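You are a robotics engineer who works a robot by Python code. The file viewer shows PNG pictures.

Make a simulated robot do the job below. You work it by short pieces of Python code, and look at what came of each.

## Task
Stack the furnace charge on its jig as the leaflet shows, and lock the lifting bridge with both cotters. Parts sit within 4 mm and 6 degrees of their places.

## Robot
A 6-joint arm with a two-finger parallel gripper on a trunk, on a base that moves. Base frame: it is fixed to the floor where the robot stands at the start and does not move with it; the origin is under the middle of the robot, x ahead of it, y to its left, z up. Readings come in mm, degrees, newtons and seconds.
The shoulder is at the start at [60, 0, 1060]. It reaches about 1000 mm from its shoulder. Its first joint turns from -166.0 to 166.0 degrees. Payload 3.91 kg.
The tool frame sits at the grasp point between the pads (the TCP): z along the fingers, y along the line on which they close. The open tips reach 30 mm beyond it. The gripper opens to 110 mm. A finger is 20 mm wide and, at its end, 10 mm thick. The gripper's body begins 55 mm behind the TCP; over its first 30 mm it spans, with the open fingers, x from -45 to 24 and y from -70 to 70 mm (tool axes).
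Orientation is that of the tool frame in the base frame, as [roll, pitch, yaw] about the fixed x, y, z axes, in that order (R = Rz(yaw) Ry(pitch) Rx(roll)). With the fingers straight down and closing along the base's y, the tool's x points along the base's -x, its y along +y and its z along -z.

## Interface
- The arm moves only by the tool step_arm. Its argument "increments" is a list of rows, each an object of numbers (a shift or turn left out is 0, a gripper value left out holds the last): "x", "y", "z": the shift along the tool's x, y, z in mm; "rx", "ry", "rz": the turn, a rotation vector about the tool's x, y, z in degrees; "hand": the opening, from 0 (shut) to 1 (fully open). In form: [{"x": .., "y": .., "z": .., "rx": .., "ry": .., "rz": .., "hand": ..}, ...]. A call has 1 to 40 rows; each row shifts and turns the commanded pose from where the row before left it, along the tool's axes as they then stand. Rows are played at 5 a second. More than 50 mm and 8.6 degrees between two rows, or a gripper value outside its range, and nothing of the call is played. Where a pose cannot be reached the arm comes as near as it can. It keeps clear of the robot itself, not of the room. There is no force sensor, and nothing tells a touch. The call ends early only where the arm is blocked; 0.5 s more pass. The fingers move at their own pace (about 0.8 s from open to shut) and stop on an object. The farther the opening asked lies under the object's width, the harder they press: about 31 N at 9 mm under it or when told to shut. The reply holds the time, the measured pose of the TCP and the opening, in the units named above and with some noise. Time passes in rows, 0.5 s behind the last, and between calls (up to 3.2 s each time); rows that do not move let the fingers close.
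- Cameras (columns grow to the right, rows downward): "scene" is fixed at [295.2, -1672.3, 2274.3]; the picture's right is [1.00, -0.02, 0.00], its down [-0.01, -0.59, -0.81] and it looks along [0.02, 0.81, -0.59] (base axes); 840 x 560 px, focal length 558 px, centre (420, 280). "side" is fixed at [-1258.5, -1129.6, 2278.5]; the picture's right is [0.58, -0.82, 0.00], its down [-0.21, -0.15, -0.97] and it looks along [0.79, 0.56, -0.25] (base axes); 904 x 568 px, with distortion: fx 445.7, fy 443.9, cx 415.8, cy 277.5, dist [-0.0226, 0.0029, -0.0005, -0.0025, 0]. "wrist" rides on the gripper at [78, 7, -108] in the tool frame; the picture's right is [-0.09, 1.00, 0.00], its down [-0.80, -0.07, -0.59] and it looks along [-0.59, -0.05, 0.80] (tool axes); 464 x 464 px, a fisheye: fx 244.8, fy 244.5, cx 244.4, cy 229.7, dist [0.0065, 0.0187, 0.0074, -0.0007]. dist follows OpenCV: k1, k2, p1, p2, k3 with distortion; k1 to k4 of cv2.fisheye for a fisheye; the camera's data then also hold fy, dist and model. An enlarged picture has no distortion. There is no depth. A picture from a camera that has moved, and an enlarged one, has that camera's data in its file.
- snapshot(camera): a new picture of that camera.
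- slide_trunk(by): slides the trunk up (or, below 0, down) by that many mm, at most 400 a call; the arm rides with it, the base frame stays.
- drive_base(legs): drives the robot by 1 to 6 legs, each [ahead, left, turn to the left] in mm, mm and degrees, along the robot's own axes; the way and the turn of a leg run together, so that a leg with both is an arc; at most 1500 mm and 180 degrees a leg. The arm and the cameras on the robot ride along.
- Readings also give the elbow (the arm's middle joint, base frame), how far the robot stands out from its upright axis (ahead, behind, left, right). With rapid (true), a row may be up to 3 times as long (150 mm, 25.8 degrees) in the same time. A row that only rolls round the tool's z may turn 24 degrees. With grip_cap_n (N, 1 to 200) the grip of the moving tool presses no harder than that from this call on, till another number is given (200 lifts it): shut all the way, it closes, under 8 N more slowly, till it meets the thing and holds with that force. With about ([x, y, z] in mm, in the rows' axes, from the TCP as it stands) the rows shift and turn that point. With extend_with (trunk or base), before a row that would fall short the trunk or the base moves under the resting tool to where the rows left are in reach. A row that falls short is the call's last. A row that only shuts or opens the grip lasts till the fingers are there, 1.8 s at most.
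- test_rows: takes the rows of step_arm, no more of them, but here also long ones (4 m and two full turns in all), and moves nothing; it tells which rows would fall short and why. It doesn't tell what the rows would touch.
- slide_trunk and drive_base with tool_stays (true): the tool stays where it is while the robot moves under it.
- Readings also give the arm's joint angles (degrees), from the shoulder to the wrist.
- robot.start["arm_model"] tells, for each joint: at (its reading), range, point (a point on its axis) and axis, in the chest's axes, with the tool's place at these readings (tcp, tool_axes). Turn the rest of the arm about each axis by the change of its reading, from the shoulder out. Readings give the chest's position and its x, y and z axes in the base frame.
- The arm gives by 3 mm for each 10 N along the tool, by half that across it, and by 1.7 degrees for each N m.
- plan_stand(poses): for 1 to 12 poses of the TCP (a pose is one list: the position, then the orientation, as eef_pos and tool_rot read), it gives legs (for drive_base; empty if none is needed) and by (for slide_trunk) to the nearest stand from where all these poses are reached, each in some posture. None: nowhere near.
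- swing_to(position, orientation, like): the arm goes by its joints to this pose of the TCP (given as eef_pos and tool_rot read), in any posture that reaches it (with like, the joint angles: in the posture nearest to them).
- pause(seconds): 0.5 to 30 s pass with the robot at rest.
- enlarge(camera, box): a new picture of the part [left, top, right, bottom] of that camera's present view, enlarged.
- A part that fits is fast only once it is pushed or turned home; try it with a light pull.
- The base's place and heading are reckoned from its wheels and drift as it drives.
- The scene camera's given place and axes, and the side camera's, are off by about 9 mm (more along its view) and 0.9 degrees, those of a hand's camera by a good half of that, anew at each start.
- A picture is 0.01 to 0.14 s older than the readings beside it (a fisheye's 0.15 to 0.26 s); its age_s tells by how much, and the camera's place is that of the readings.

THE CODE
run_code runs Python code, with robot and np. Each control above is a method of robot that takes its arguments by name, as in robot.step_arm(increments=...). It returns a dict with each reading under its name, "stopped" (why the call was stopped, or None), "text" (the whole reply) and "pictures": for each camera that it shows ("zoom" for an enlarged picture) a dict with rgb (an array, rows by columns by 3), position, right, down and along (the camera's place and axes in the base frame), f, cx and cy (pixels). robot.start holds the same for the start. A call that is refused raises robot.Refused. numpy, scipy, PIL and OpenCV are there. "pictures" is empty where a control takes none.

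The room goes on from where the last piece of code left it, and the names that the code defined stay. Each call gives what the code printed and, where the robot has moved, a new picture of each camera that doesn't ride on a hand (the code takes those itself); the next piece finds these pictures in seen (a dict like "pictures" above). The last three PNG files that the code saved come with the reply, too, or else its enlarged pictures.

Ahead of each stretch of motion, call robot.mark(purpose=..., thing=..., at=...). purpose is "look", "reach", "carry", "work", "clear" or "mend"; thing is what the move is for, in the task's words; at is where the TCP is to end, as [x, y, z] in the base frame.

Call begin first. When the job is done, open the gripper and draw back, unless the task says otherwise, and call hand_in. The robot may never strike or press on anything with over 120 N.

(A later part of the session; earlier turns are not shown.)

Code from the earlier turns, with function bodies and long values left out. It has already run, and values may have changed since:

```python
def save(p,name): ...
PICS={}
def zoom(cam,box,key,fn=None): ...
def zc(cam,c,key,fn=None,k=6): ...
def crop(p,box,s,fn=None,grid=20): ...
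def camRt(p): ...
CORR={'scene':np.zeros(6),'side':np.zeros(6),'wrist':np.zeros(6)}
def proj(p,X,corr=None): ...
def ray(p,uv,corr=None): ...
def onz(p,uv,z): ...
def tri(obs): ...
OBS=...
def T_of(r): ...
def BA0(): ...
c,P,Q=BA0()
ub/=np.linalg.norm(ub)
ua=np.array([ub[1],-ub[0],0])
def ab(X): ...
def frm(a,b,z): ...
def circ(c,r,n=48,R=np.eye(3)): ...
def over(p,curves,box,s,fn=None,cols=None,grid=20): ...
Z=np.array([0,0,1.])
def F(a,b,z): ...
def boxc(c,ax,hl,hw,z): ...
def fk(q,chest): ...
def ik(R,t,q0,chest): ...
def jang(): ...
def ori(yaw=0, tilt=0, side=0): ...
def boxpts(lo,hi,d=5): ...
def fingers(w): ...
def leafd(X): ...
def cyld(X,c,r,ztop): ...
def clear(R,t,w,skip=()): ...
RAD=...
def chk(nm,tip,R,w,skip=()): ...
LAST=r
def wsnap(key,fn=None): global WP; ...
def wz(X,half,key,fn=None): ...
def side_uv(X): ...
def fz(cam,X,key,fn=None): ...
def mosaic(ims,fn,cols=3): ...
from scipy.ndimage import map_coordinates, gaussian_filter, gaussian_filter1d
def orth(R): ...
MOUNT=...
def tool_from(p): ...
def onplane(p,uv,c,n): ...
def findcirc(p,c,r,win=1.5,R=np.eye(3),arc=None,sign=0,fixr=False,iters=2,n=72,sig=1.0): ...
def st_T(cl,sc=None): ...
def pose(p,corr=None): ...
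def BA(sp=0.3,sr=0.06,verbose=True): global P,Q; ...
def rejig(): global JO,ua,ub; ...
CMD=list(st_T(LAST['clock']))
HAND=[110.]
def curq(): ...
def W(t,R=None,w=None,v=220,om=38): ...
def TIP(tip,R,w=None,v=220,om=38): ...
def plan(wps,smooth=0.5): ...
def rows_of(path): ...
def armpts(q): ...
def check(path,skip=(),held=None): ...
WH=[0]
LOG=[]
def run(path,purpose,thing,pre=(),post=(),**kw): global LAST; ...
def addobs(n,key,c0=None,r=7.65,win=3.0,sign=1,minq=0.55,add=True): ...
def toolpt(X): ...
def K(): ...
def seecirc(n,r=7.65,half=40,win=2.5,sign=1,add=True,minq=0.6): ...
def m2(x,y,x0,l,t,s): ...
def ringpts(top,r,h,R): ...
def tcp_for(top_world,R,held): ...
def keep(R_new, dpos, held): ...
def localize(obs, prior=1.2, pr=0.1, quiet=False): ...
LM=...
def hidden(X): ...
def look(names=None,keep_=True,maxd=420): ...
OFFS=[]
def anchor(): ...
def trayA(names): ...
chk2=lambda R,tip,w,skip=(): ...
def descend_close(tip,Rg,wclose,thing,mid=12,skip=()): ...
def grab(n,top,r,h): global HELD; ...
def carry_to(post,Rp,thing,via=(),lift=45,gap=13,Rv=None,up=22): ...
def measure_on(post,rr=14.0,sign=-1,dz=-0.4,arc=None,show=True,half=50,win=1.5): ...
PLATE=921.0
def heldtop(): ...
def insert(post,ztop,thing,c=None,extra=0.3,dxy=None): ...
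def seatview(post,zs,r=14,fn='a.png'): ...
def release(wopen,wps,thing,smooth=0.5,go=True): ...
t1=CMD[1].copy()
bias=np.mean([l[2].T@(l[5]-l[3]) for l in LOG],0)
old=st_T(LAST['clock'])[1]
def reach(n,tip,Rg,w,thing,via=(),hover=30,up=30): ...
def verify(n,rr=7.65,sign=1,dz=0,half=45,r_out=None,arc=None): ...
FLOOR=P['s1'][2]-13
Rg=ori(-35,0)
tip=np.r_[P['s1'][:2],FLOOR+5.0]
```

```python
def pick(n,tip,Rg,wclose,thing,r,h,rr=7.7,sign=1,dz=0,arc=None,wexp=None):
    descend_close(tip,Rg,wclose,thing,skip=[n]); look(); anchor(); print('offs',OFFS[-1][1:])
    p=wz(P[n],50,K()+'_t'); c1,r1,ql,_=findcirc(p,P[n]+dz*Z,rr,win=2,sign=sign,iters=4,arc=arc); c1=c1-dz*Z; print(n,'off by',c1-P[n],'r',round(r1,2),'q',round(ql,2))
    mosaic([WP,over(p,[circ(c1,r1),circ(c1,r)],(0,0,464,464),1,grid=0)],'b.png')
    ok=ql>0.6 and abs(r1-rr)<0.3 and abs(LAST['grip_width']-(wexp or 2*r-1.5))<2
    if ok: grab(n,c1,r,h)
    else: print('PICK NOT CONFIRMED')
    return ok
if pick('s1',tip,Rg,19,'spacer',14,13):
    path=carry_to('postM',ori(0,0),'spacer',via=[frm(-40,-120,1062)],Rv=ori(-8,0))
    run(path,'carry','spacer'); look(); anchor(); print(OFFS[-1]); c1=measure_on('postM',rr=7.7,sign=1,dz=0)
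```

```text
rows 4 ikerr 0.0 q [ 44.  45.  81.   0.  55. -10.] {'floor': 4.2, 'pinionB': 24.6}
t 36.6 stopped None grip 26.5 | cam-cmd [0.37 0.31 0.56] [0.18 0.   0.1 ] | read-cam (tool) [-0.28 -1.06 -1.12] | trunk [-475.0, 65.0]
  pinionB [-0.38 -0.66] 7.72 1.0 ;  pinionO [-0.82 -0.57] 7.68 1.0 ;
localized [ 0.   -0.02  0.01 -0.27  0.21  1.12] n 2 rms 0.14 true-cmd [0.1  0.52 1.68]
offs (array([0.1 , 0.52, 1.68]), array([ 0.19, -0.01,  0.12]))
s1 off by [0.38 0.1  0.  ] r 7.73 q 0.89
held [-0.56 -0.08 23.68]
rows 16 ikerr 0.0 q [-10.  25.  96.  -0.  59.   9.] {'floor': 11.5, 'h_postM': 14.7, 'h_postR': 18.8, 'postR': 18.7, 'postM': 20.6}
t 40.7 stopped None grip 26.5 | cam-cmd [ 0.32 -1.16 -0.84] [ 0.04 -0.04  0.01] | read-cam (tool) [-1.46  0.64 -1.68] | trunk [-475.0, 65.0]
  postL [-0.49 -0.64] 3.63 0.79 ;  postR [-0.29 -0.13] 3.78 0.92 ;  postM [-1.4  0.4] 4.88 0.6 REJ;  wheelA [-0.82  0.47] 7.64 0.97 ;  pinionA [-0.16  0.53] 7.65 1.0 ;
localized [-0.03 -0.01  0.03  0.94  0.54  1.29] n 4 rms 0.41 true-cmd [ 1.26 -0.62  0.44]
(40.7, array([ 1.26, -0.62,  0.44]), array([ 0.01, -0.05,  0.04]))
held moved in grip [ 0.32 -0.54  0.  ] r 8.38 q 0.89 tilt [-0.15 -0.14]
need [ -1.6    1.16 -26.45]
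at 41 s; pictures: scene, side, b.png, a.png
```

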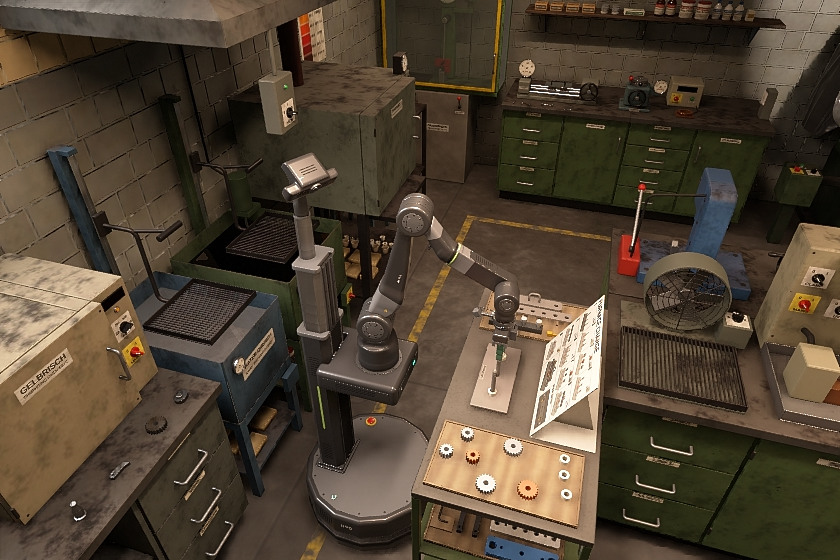

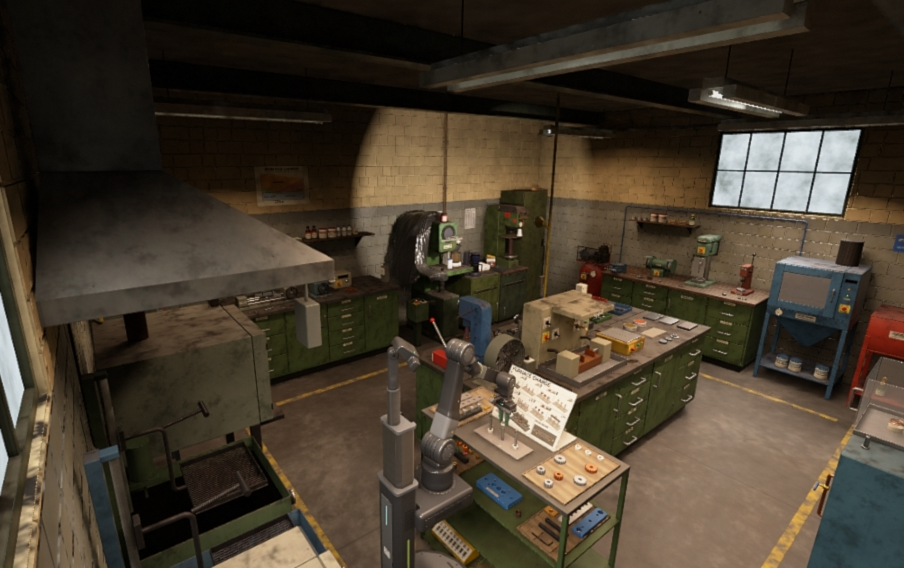

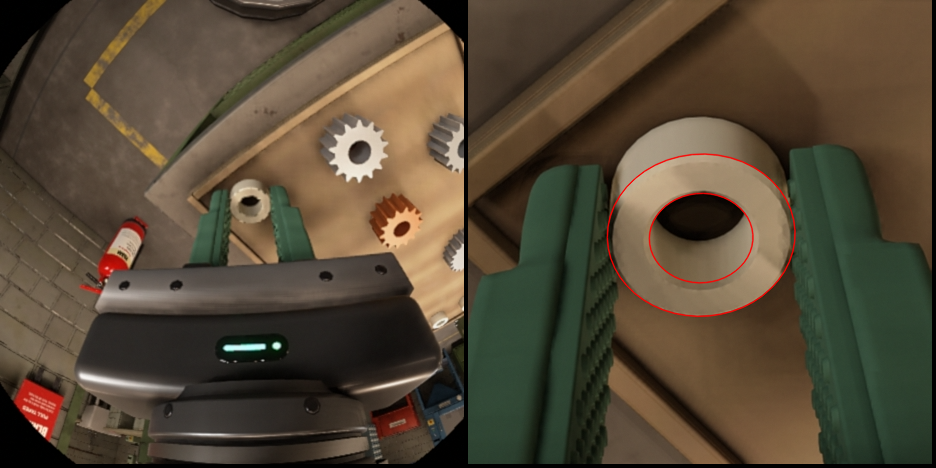

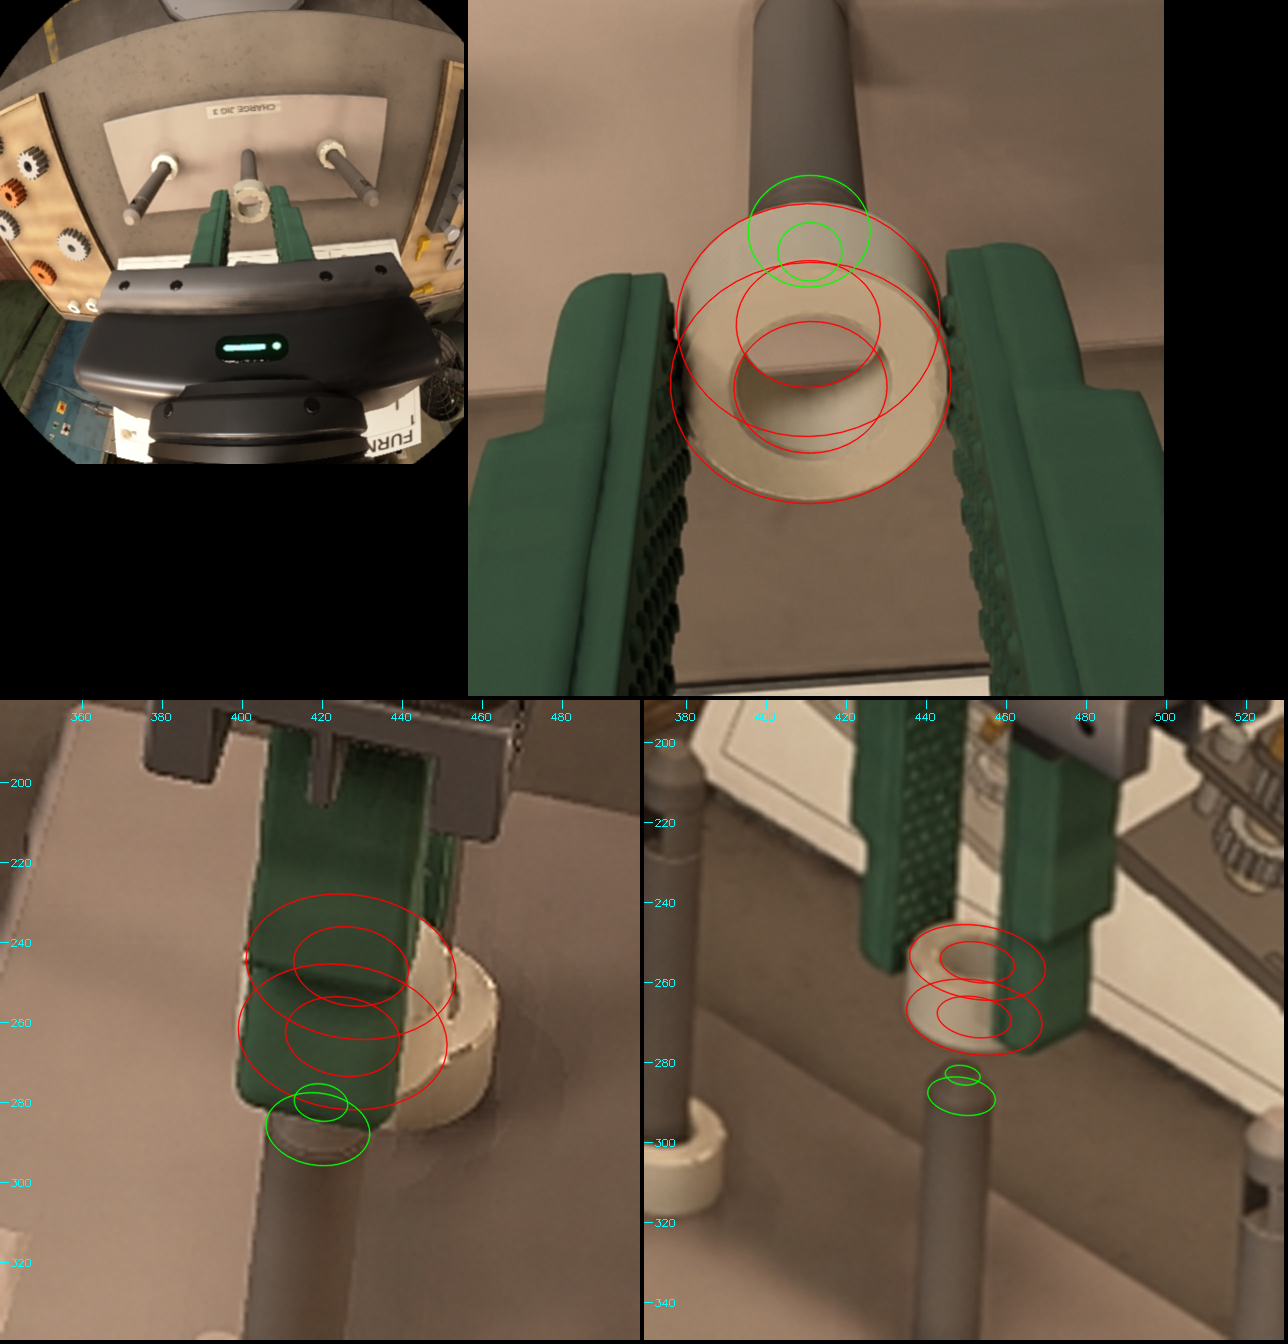

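```python
insert('postM',PLATE+13,'spacer'); look(['postR','postL']); anchor(); print(OFFS[-1],heldtop()); seatview('postM',[PLATE,PLATE+13])
```

```text
shift [-1.28  0.61  0.  ] gap 13.4 dz -84.3
rows 10 ikerr 0.0 q [-10.  33. 101.  -0.  46.   9.] {'postM': 6.2, 'postL': 18.9, 'postR': 19.3, 'floor': 14.4}
t 43.0 stopped None grip 26.5 | cam-cmd [-2.25 -1.59 -1.26] [0.35 0.08 0.07] | read-cam (tool) [-1.84  2.29 -1.58] | trunk [-475.0, 65.0]

localized [0.   0.   0.   1.24 0.79 0.79] n 0 rms 0 true-cmd [-1.01 -0.81 -0.47]
(43.0, array([-1.01, -0.81, -0.47]), array([0.35, 0.08, 0.07])) [ 587.24 -365.5   933.23]
at 43 s; pictures: scene, side, a.png
```

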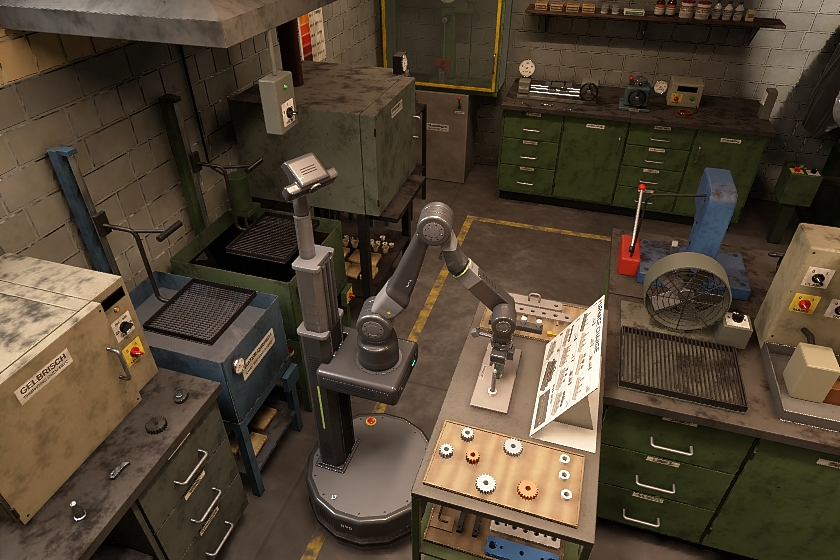

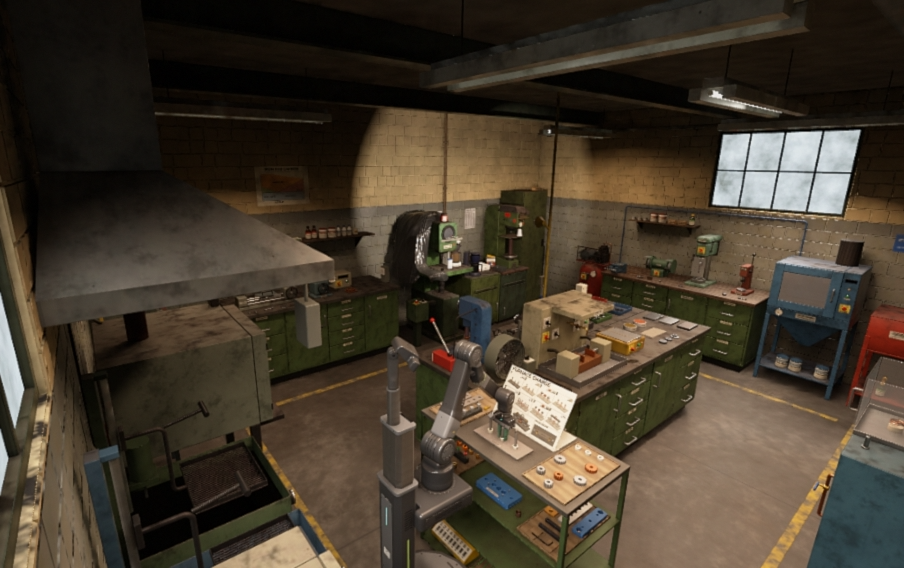

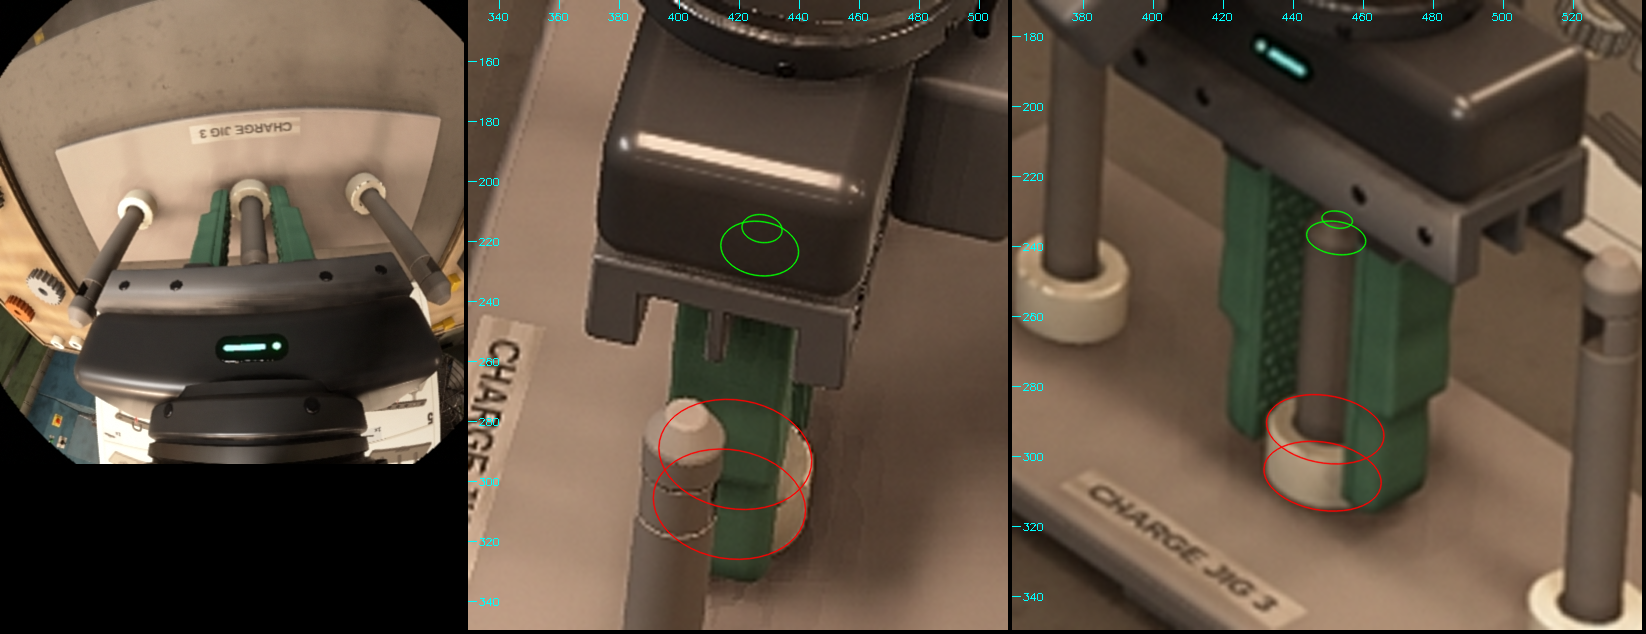

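```python
t1=CMD[1].copy()
release(42,[W(t1+[0,0,110],v=200),W(t1-20*ub+[0,0,128])],'spacer')
look(); anchor(); print(OFFS[-1])
def teeth(p,n,N,r):
    im=p['rgb'].astype(float).sum(2); an=np.linspace(0,2*np.pi,720,endpoint=False)
    uv=proj(p,P[n]+np.stack([r*np.cos(an),r*np.sin(an),0*an],1)); v=map_coordinates(im,[uv[:,1],uv[:,0]],order=1)
    c=np.sum((v-v.mean())*np.exp(1j*N*an)); ph=np.degrees(np.angle(c))/N
    return ph,abs(c)/720
def gearline(n,N,r,ph): 
    return [[P[n]+(r-4)*np.array([np.cos(a),np.sin(a),0]),P[n]+r*np.array([np.cos(a),np.sin(a),0])] for a in np.radians(ph+np.arange(N)*360/N)]
p=fz('scene',frm(70,-340,925),'t1'); cs=[]; PH={}
for n in['wheelA','wheelO','wheelB','pinionA','pinionO','pinionB']:
    N,r=(20,28) if n[0]=='w' else (14,20); PH[n],amp=teeth(p,n,N,r-2); print(n,PH[n],amp); addobs(n,'t1',add=False); cs+=gearline(n,N,r,PH[n])+[circ(P[n],r)]
over(p,cs,(100,80,700,500),2.5,'b.png'); seatview('postM',[PLATE,PLATE+13])
```

```text
rows 6 ikerr 0.0 q [-7. 21. 93. -0. 66.  6.] {'postL': 20.0, 'postM': 13.0, 'postR': 18.3, 'floor': 22.1}
t 45.3 stopped None grip 41.7 | cam-cmd [-0.9  -1.65 -2.36] [-0.16  0.1  -0.06] | read-cam (tool) [-1.04 -0.28 -1.25] | trunk [-475.0, 65.0]
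  postL [0.1  0.41] 3.75 0.93 ;  postR [-0.35 -0.2 ] 3.73 0.71 ;  postM [-0.8  -0.02] 4.0 0.79 ;  wheelA [-1.1  -1.15] 7.71 0.97 ;  pinionA [-1.42 -0.87] 7.66 0.94 ;
localized [ 0.04 -0.1   0.09  1.02 -0.47 -0.17] n 5 rms 0.87 true-cmd [ 0.12 -2.12 -2.53]
(45.3, array([ 0.12, -2.12, -2.53]), array([-0.11,  0.  ,  0.03]))
wheelA 3.4549960905629495 109.8343230498157
wheelA t1 d [0.08 0.01 0.  ] r 7.67 q 0.94 ok
wheelO -1.9679261093661666 69.40625537906878
wheelO t1 d [0.09 0.07 0.  ] r 7.69 q 1.0 ok
wheelB -3.430095624880257 115.56854905645802
wheelB t1 d [-0.12 -0.08  0.  ] r 7.68 q 1.0 ok
pinionA 3.9907542220105916 98.56541596085937
pinionA t1 d [0.08 0.   0.  ] r 7.66 q 0.96 ok
pinionO 3.657652511554123 65.79389275550788
pinionO t1 d [ 0.06 -0.02  0.  ] r 7.64 q 0.93 ok
pinionB 4.817232614799717 103.65971102394194
pinionB t1 d [0.07 0.01 0.  ] r 7.67 q 1.0 ok
at 45 s; pictures: scene, side, b.png, a.png
```

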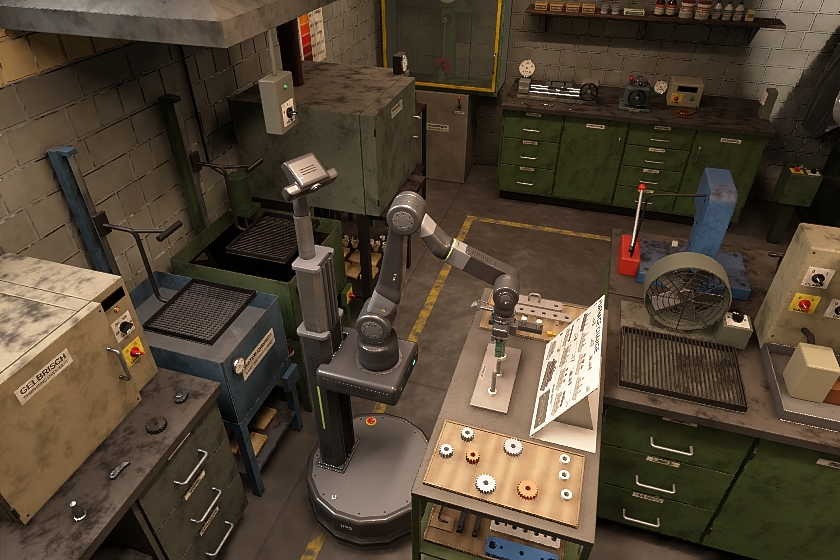

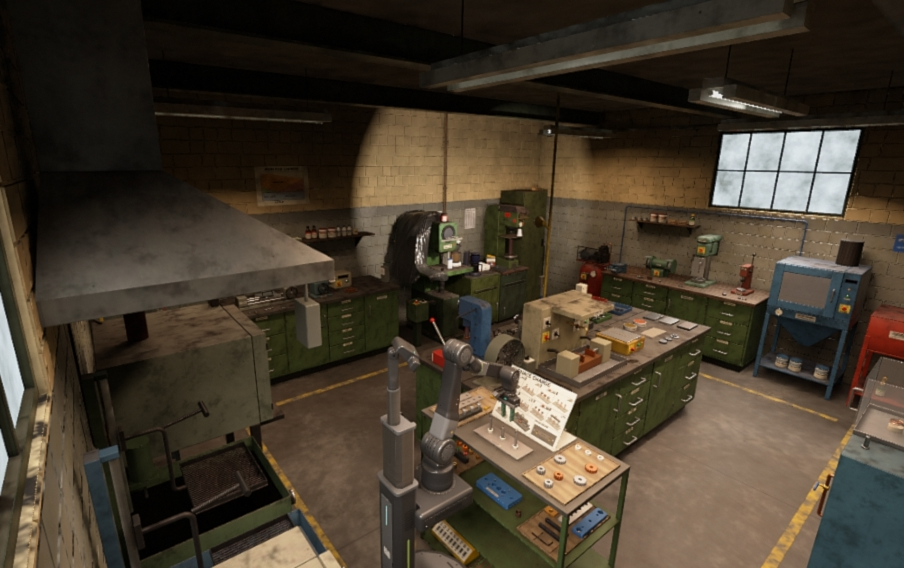

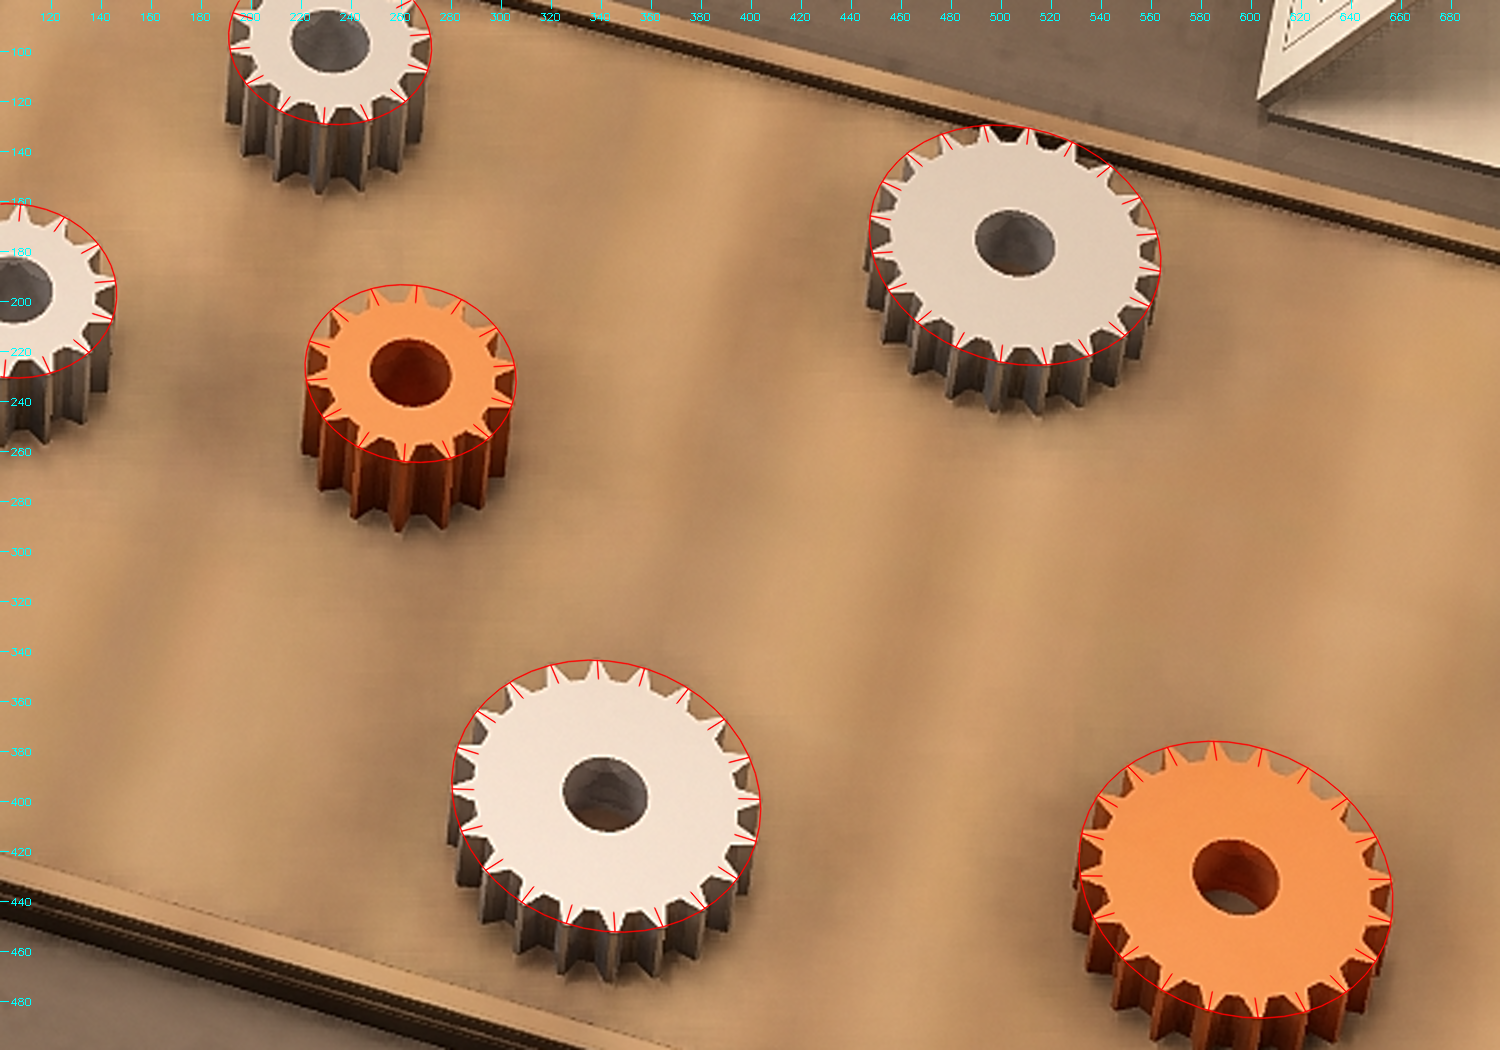

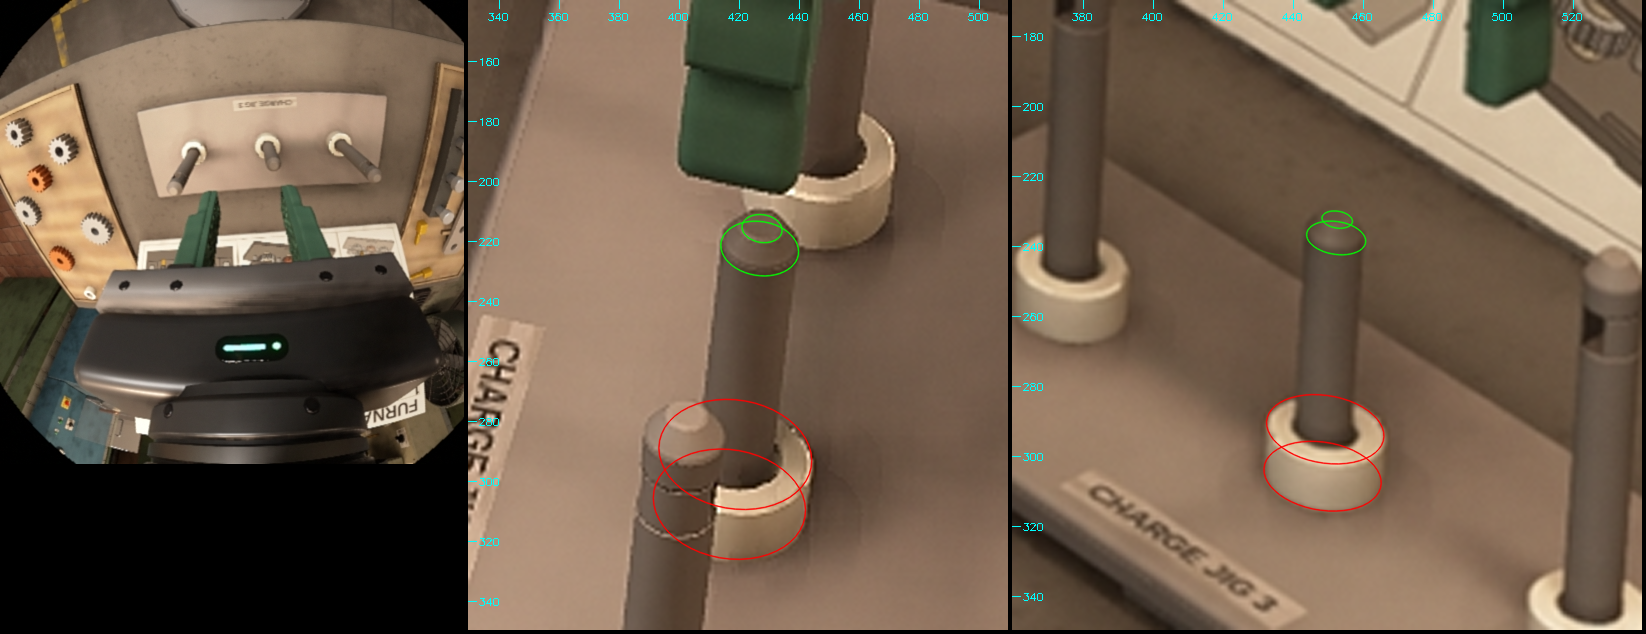

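```python
for n in OBS: OBS[n]=[o for o in OBS[n] if not(o[0].startswith('w45.3'))]
def gear_yaw(n,want):
    N=20 if n[0]=='w' else 14; s=360/N; y=PH[n]+s/2-90-jang(); return y+s*np.round((want-y)/s)
n='wheelA'; yw=gear_yaw(n,-10); print(yw); Rg=ori(yw,0); tip=P[n]-6.7*Z
if reach(n,tip,Rg,72,'grey wheel',via=[TIP(frm(40,-130,1052),ori(yw/2,0),66)],hover=24): c1=verify(n); print(teeth(PICS[K()+'_t'],n,20,26))
```

```text
-5.003629543599587
rows 11 ikerr 0.0 q [ 21.  48.  69.  -0.  63. -16.] {'wheelA': 19.1}
t 48.6 stopped None grip 72.1 | cam-cmd [0.21 0.67 1.86] [-0.21 -0.02 -0.08] | read-cam (tool) [-0.21 -0.15 -1.75] | trunk [-475.0, 65.0]
  wheelB [ 0.59 -1.04] 7.76 1.0 ;  pinionO [ 0.67 -0.51] 7.75 1.0 ;
localized [ 0.04  0.    0.02 -0.7   0.26  0.37] n 2 rms 0.41 true-cmd [-0.49  0.93  2.23]
offs (array([-0.49,  0.93,  2.23]), array([-0.18, -0.01, -0.05]))
wheelA off by [0.08 0.12 0.  ] r 7.74 q 1.0
(np.float64(3.6416212409187594), np.float64(118.3317177143408))
at 49 s; pictures: scene, side, a.png
```

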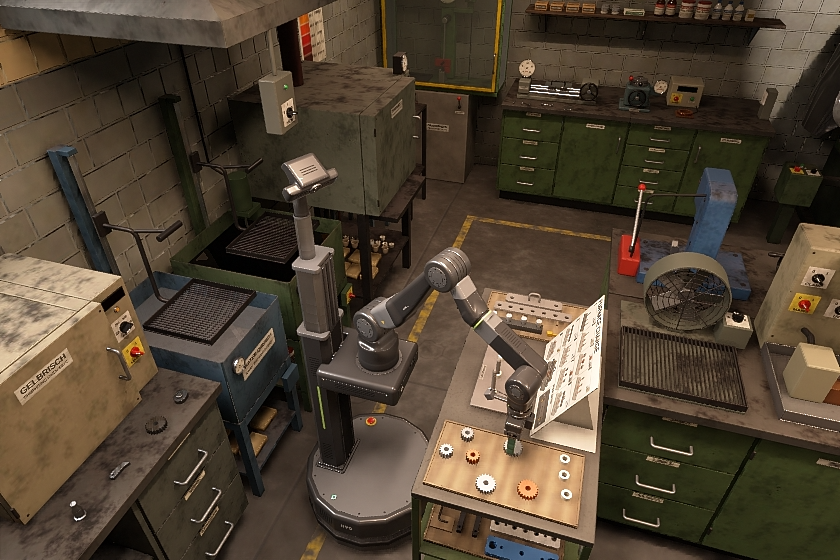

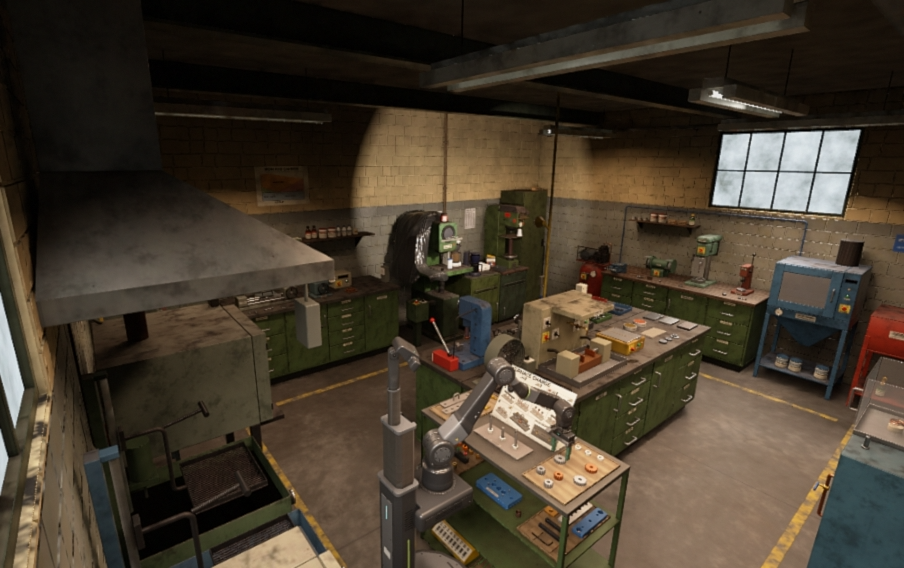

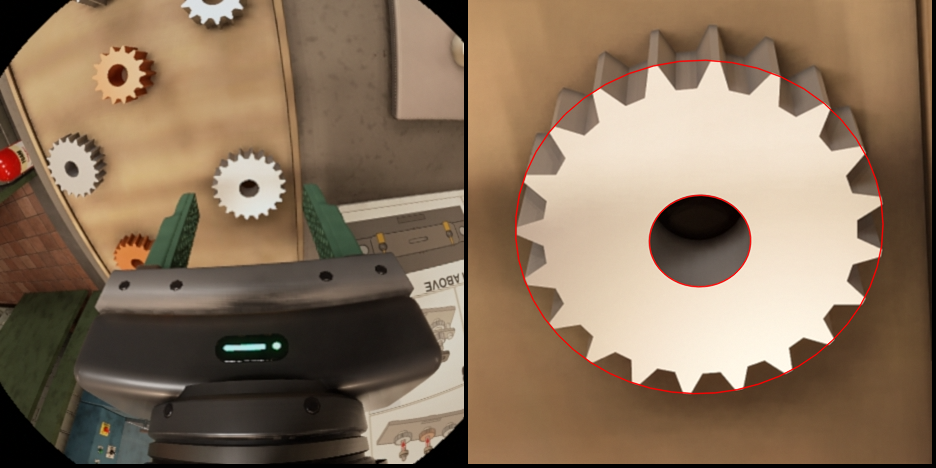

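```python
if pick(n,tip,Rg,45,'grey wheel',28,16,rr=7.75,wexp=54.3):
    path=carry_to('postL',ori(0,0),'grey wheel',via=[frm(55,-160,1075)],Rv=ori(-3,0),up=22)
    run(path,'carry','grey wheel'); look(); anchor(); print(OFFS[-1]); c1=measure_on('postL',rr=7.75,sign=1,dz=0,half=60)
```

```text
rows 4 ikerr 0.0 q [ 21.  50.  70.  -0.  60. -16.] {'floor': 8.3}
t 50.4 stopped None grip 54.5 | cam-cmd [ 0.29  1.16 -0.07] [-0.18  0.08 -0.14] | read-cam (tool) [-0.46  0.31  0.61] | trunk [-475.0, 65.0]
  wheelB [-0.26  0.57] 7.71 1.0 ;  pinionO [0.14 0.57] 7.69 1.0 ;
localized [ 0.02  0.01  0.09  0.26 -0.1   0.02] n 2 rms 0.5 true-cmd [ 0.55  1.06 -0.05]
offs (array([ 0.55,  1.06, -0.05]), array([-0.16,  0.09, -0.05]))
wheelA off by [0.14 1.08 0.  ] r 7.71 q 1.0
held [ 0.37 -0.07 23.25]
rows 15 ikerr 0.0 q [-21.  23.  92.  -0.  66.  20.] {'floor': 13.8, 'h_postL': 24.6}
t 54.4 stopped None grip 54.5 | cam-cmd [-1.12 -1.1  -1.93] [-0.18 -0.35 -0.16] | read-cam (tool) [-1.02 -1.48  0.93] | trunk [-475.0, 65.0]
  postL [ 3.34 -0.41] 2.11 0.64 REJ;  postR [-0.45 -0.06] 3.77 0.97 ;  postM [-0.66 -0.34] 4.05 0.86 ;  h3 [-0.09 -0.32] 7.9 0.92 ;  h4 [-0.06 -0.36] 7.86 0.94 ;
localized [-0.05  0.01  0.03  0.68 -0.34 -0.31] n 4 rms 0.38 true-cmd [-0.44 -1.44 -2.24]
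(54.4, array([-0.44, -1.44, -2.24]), array([-0.23, -0.33, -0.12]))
held moved in grip [ 0.08 -0.02  0.  ] r 7.74 q 1.0 tilt [-0.07 -0.41]
need [  0.22   1.55 -26.76]
at 54 s; pictures: scene, side, b.png, a.png
```

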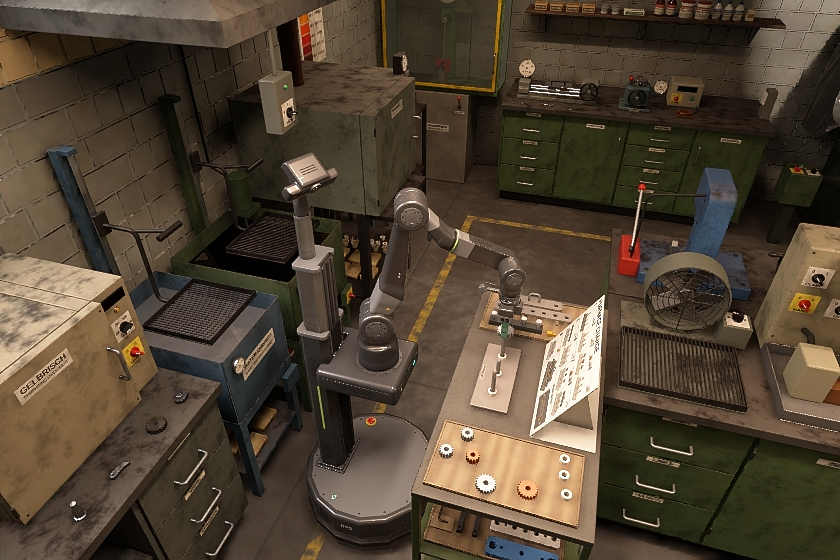

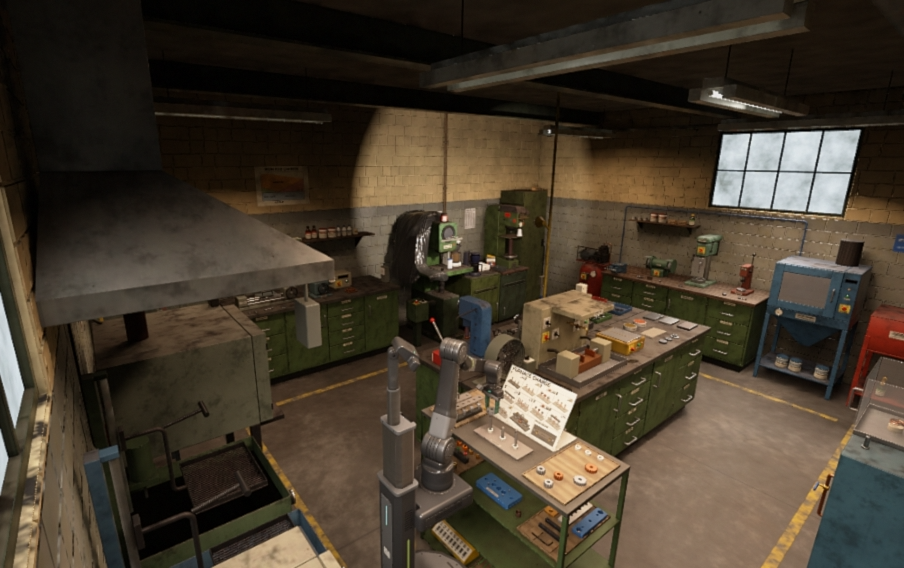

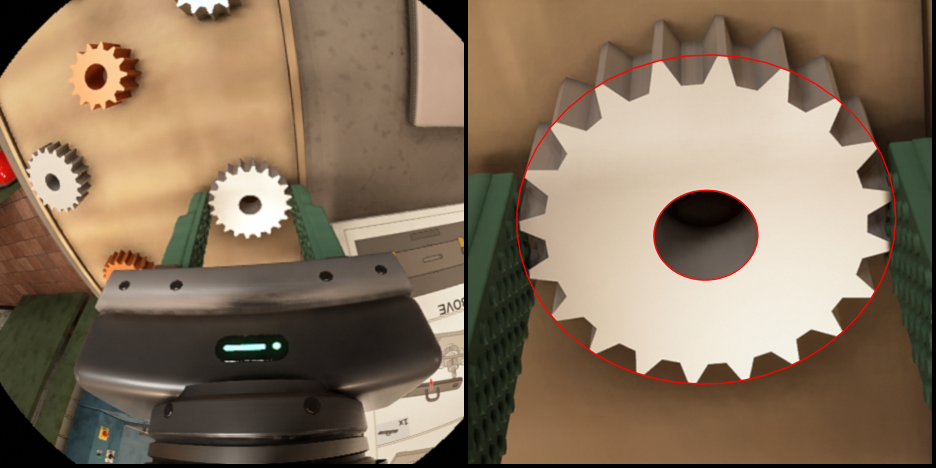

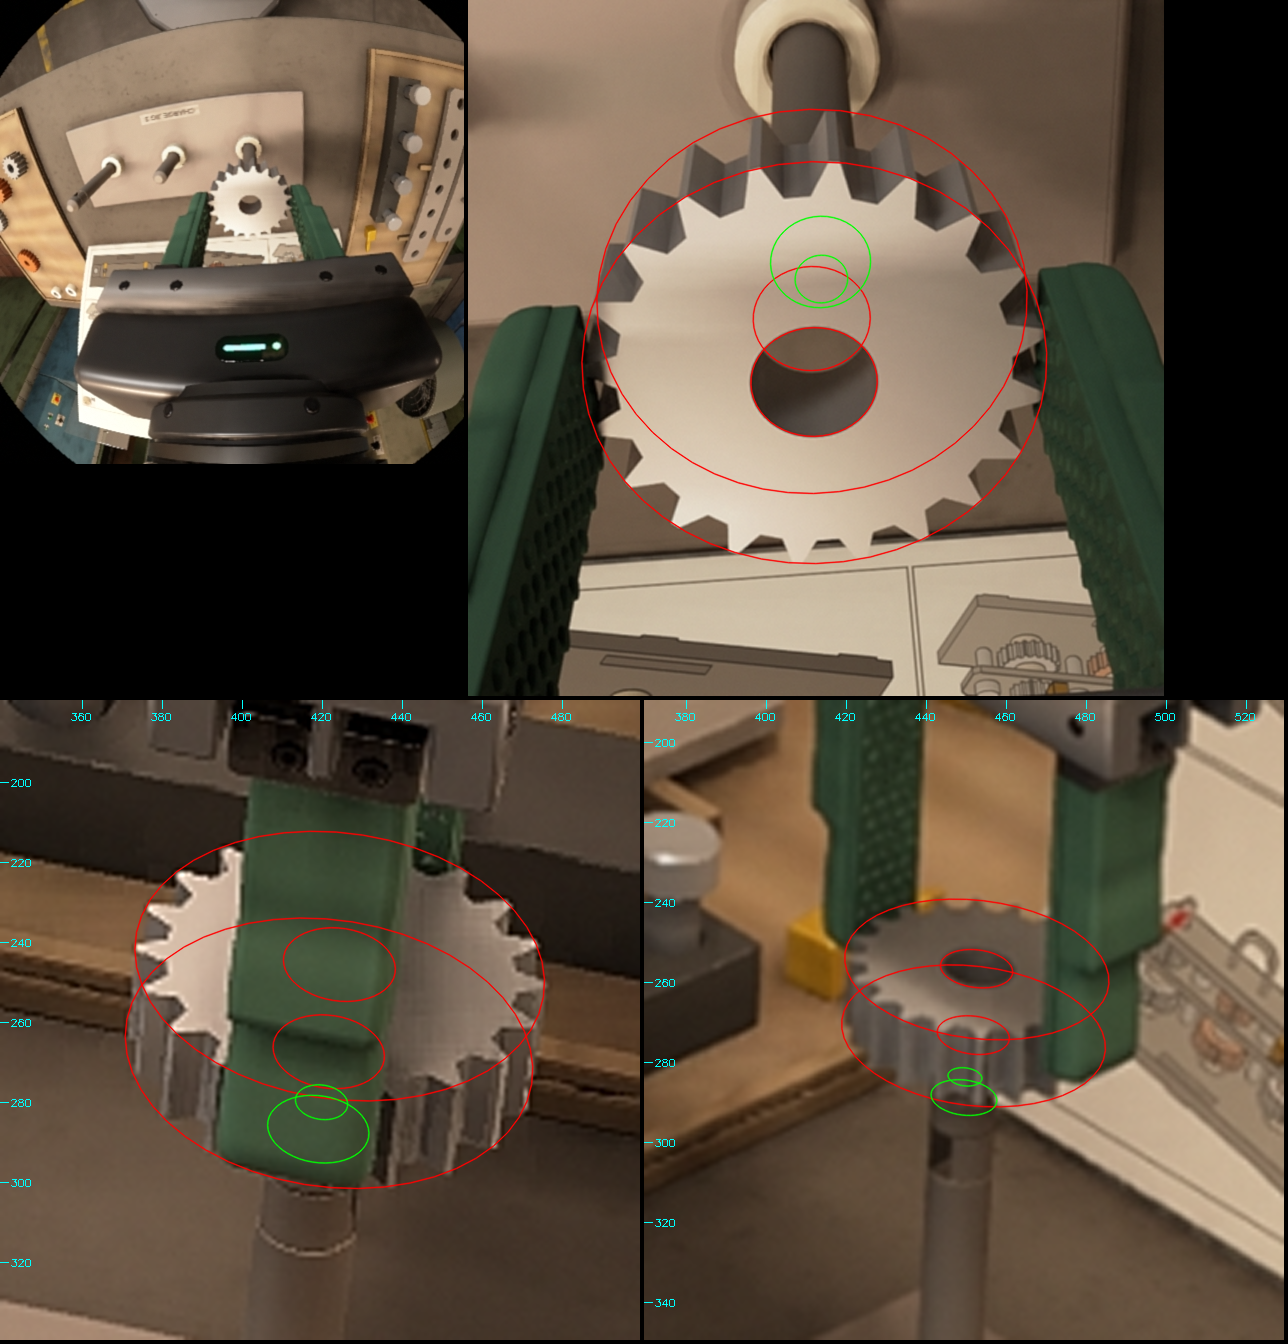

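```python
insert('postL',PLATE+29,'grey wheel',c=c1,extra=0.2); look(['postR','postM']); anchor(); print(OFFS[-1],heldtop()); seatview('postL',[PLATE+13,PLATE+29],28)
```

```text
shift [0.22 1.55 0.  ] gap 10.8 dz -102.4
rows 10 ikerr 0.0 q [-21.  32.  98.  -0.  49.  20.] {'postL': 2.7}
t 56.7 stopped None grip 54.5 | cam-cmd [-1.34  0.62  0.84] [-0.21  0.1  -0.16] | read-cam (tool) [-0.33  0.68  0.09] | trunk [-475.0, 65.0]
  postM [-2.19  1.82] 4.24 0.88 ;
localized [-0.02  0.01  0.02  1.76 -0.12  1.17] n 1 rms 0.18 true-cmd [0.42 0.5  2.01]
(56.7, array([0.42, 0.5 , 2.01]), array([-0.23,  0.11, -0.14])) [ 615.41 -283.69  951.81]
at 57 s; pictures: scene, side, a.png
```

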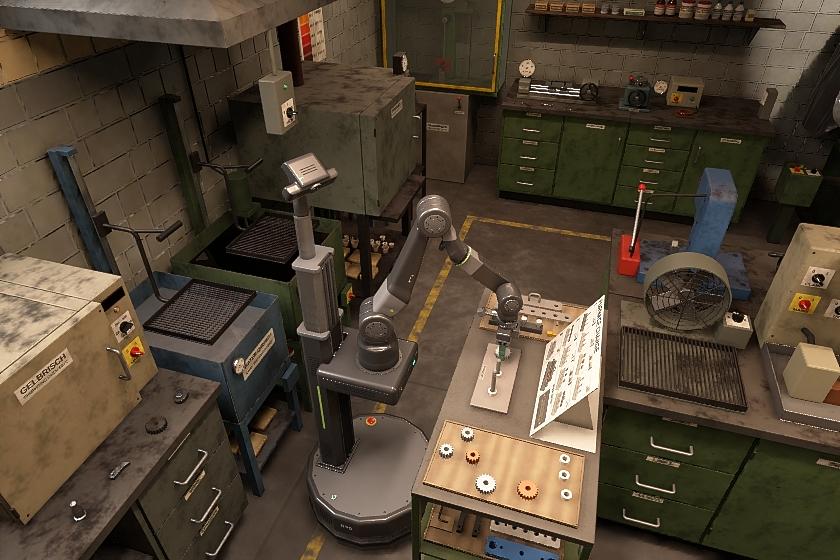

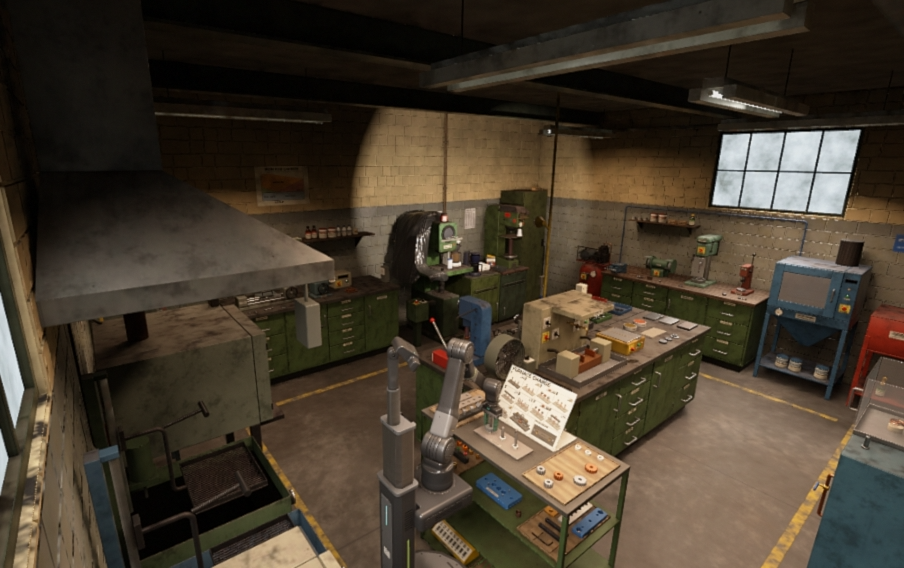

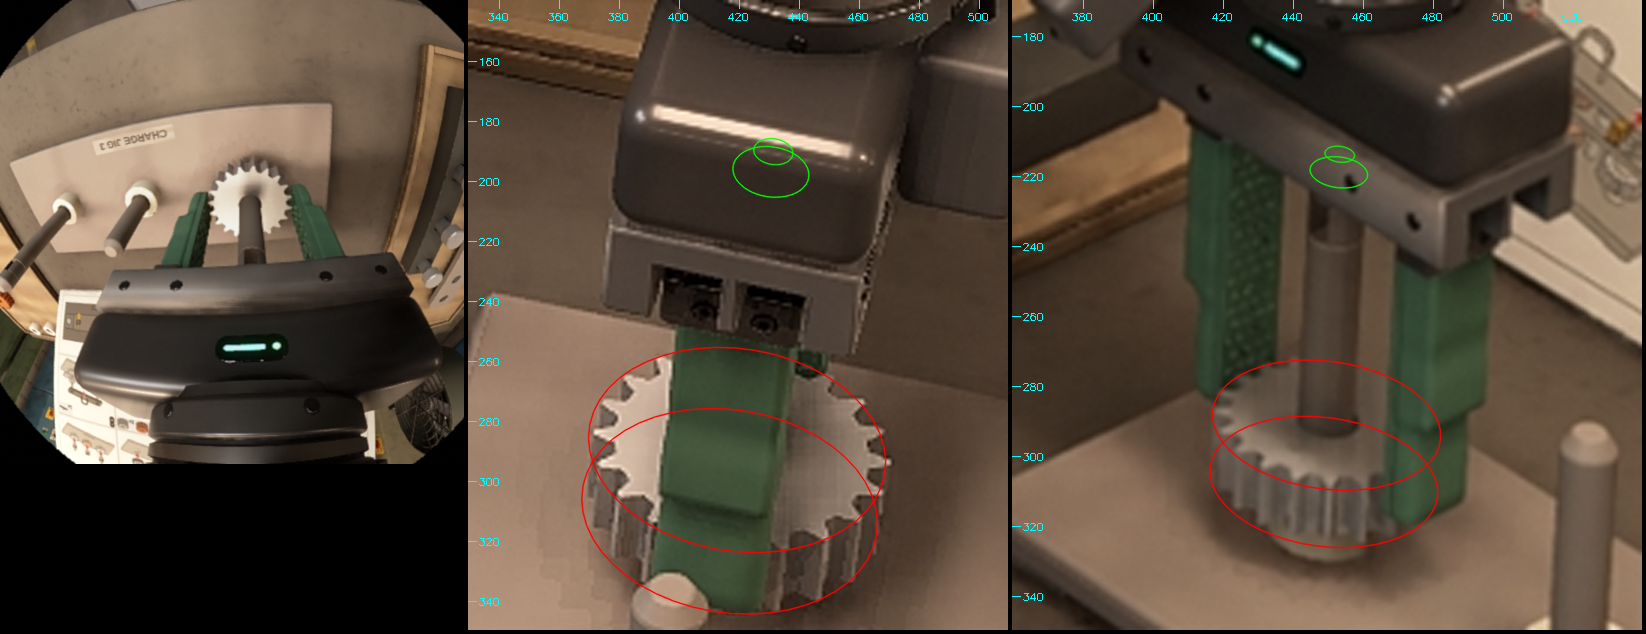

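```python
def release(wopen,wps,thing,smooth=0.5,down=0.):
    pre=[]
    if down>0.3:
        d=CMD[0].T@np.array([0,0,-down]); pre=[dict(x=float(d[0]),y=float(d[1]),z=float(d[2]))]; CMD[1]=CMD[1]-down*Z
    HAND[0]=wopen; WH[0]=0; path=plan(wps,smooth); check(path)
    return run(path,'clear',thing,pre=pre+[{'hand':wopen/110}])
t1=CMD[1].copy()
release(70,[W(t1+[0,0,100],v=200),W(t1-20*ub+5*ua+[0,0,115])],'grey wheel',down=1.3)
localize([],quiet=True); anchor(); seatview('postL',[PLATE+13,PLATE+29],28,'b.png')
n='wheelO'; trayA([n]); yw=gear_yaw(n,-10); print(yw); Rg=ori(yw,0); tip=P[n]-9*Z
if reach(n,tip,Rg,70,'copper wheel',via=[TIP(frm(55,-130,1058),ori(yw/2,0))],hover=26): c1=verify(n); print(teeth(PICS[K()+'_t'],n,20,26))
```

```text
rows 6 ikerr 0.0 q [-18.  22.  90.  -0.  68.  18.] {'postL': 11.0}
t 59.1 stopped None grip 70.5 | cam-cmd [-0.06 -2.24 -2.18] [-0.21  0.02 -0.09] | read-cam (tool) [-0.06  2.17 -1.93] | trunk [-475.0, 65.0]
wheelO w59.1_scwheelO d [0.05 0.04 0.  ] r 7.69 q 0.94 ok
-10.426551743528705
rows 16 ikerr 0.0 q [ 28.  63.  39.   0.  78. -18.] {'wheelO': 18.4}
t 63.2 stopped None grip 70.5 | cam-cmd [-1.08  1.38  1.49] [-0.07 -0.31  0.15] | read-cam (tool) [ 0.58  1.61 -0.1 ] | trunk [-475.0, 65.0]
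  s4 [2.75 1.3 ] 7.79 1.0 ;  wheelB [0.8  0.19] 7.78 1.0 ;
localized [-0.02  0.03 -0.08 -0.95  0.27 -1.27] n 2 rms 0.28 true-cmd [-2.04  1.65  0.22]
offs (array([-2.04,  1.65,  0.22]), array([-0.1 , -0.28,  0.07]))
wheelO off by [0.05 0.05 0.  ] r 7.74 q 1.0
(np.float64(-1.806832857198269), np.float64(69.0512055018302))
at 63 s; pictures: scene, side, b.png, a.png
```

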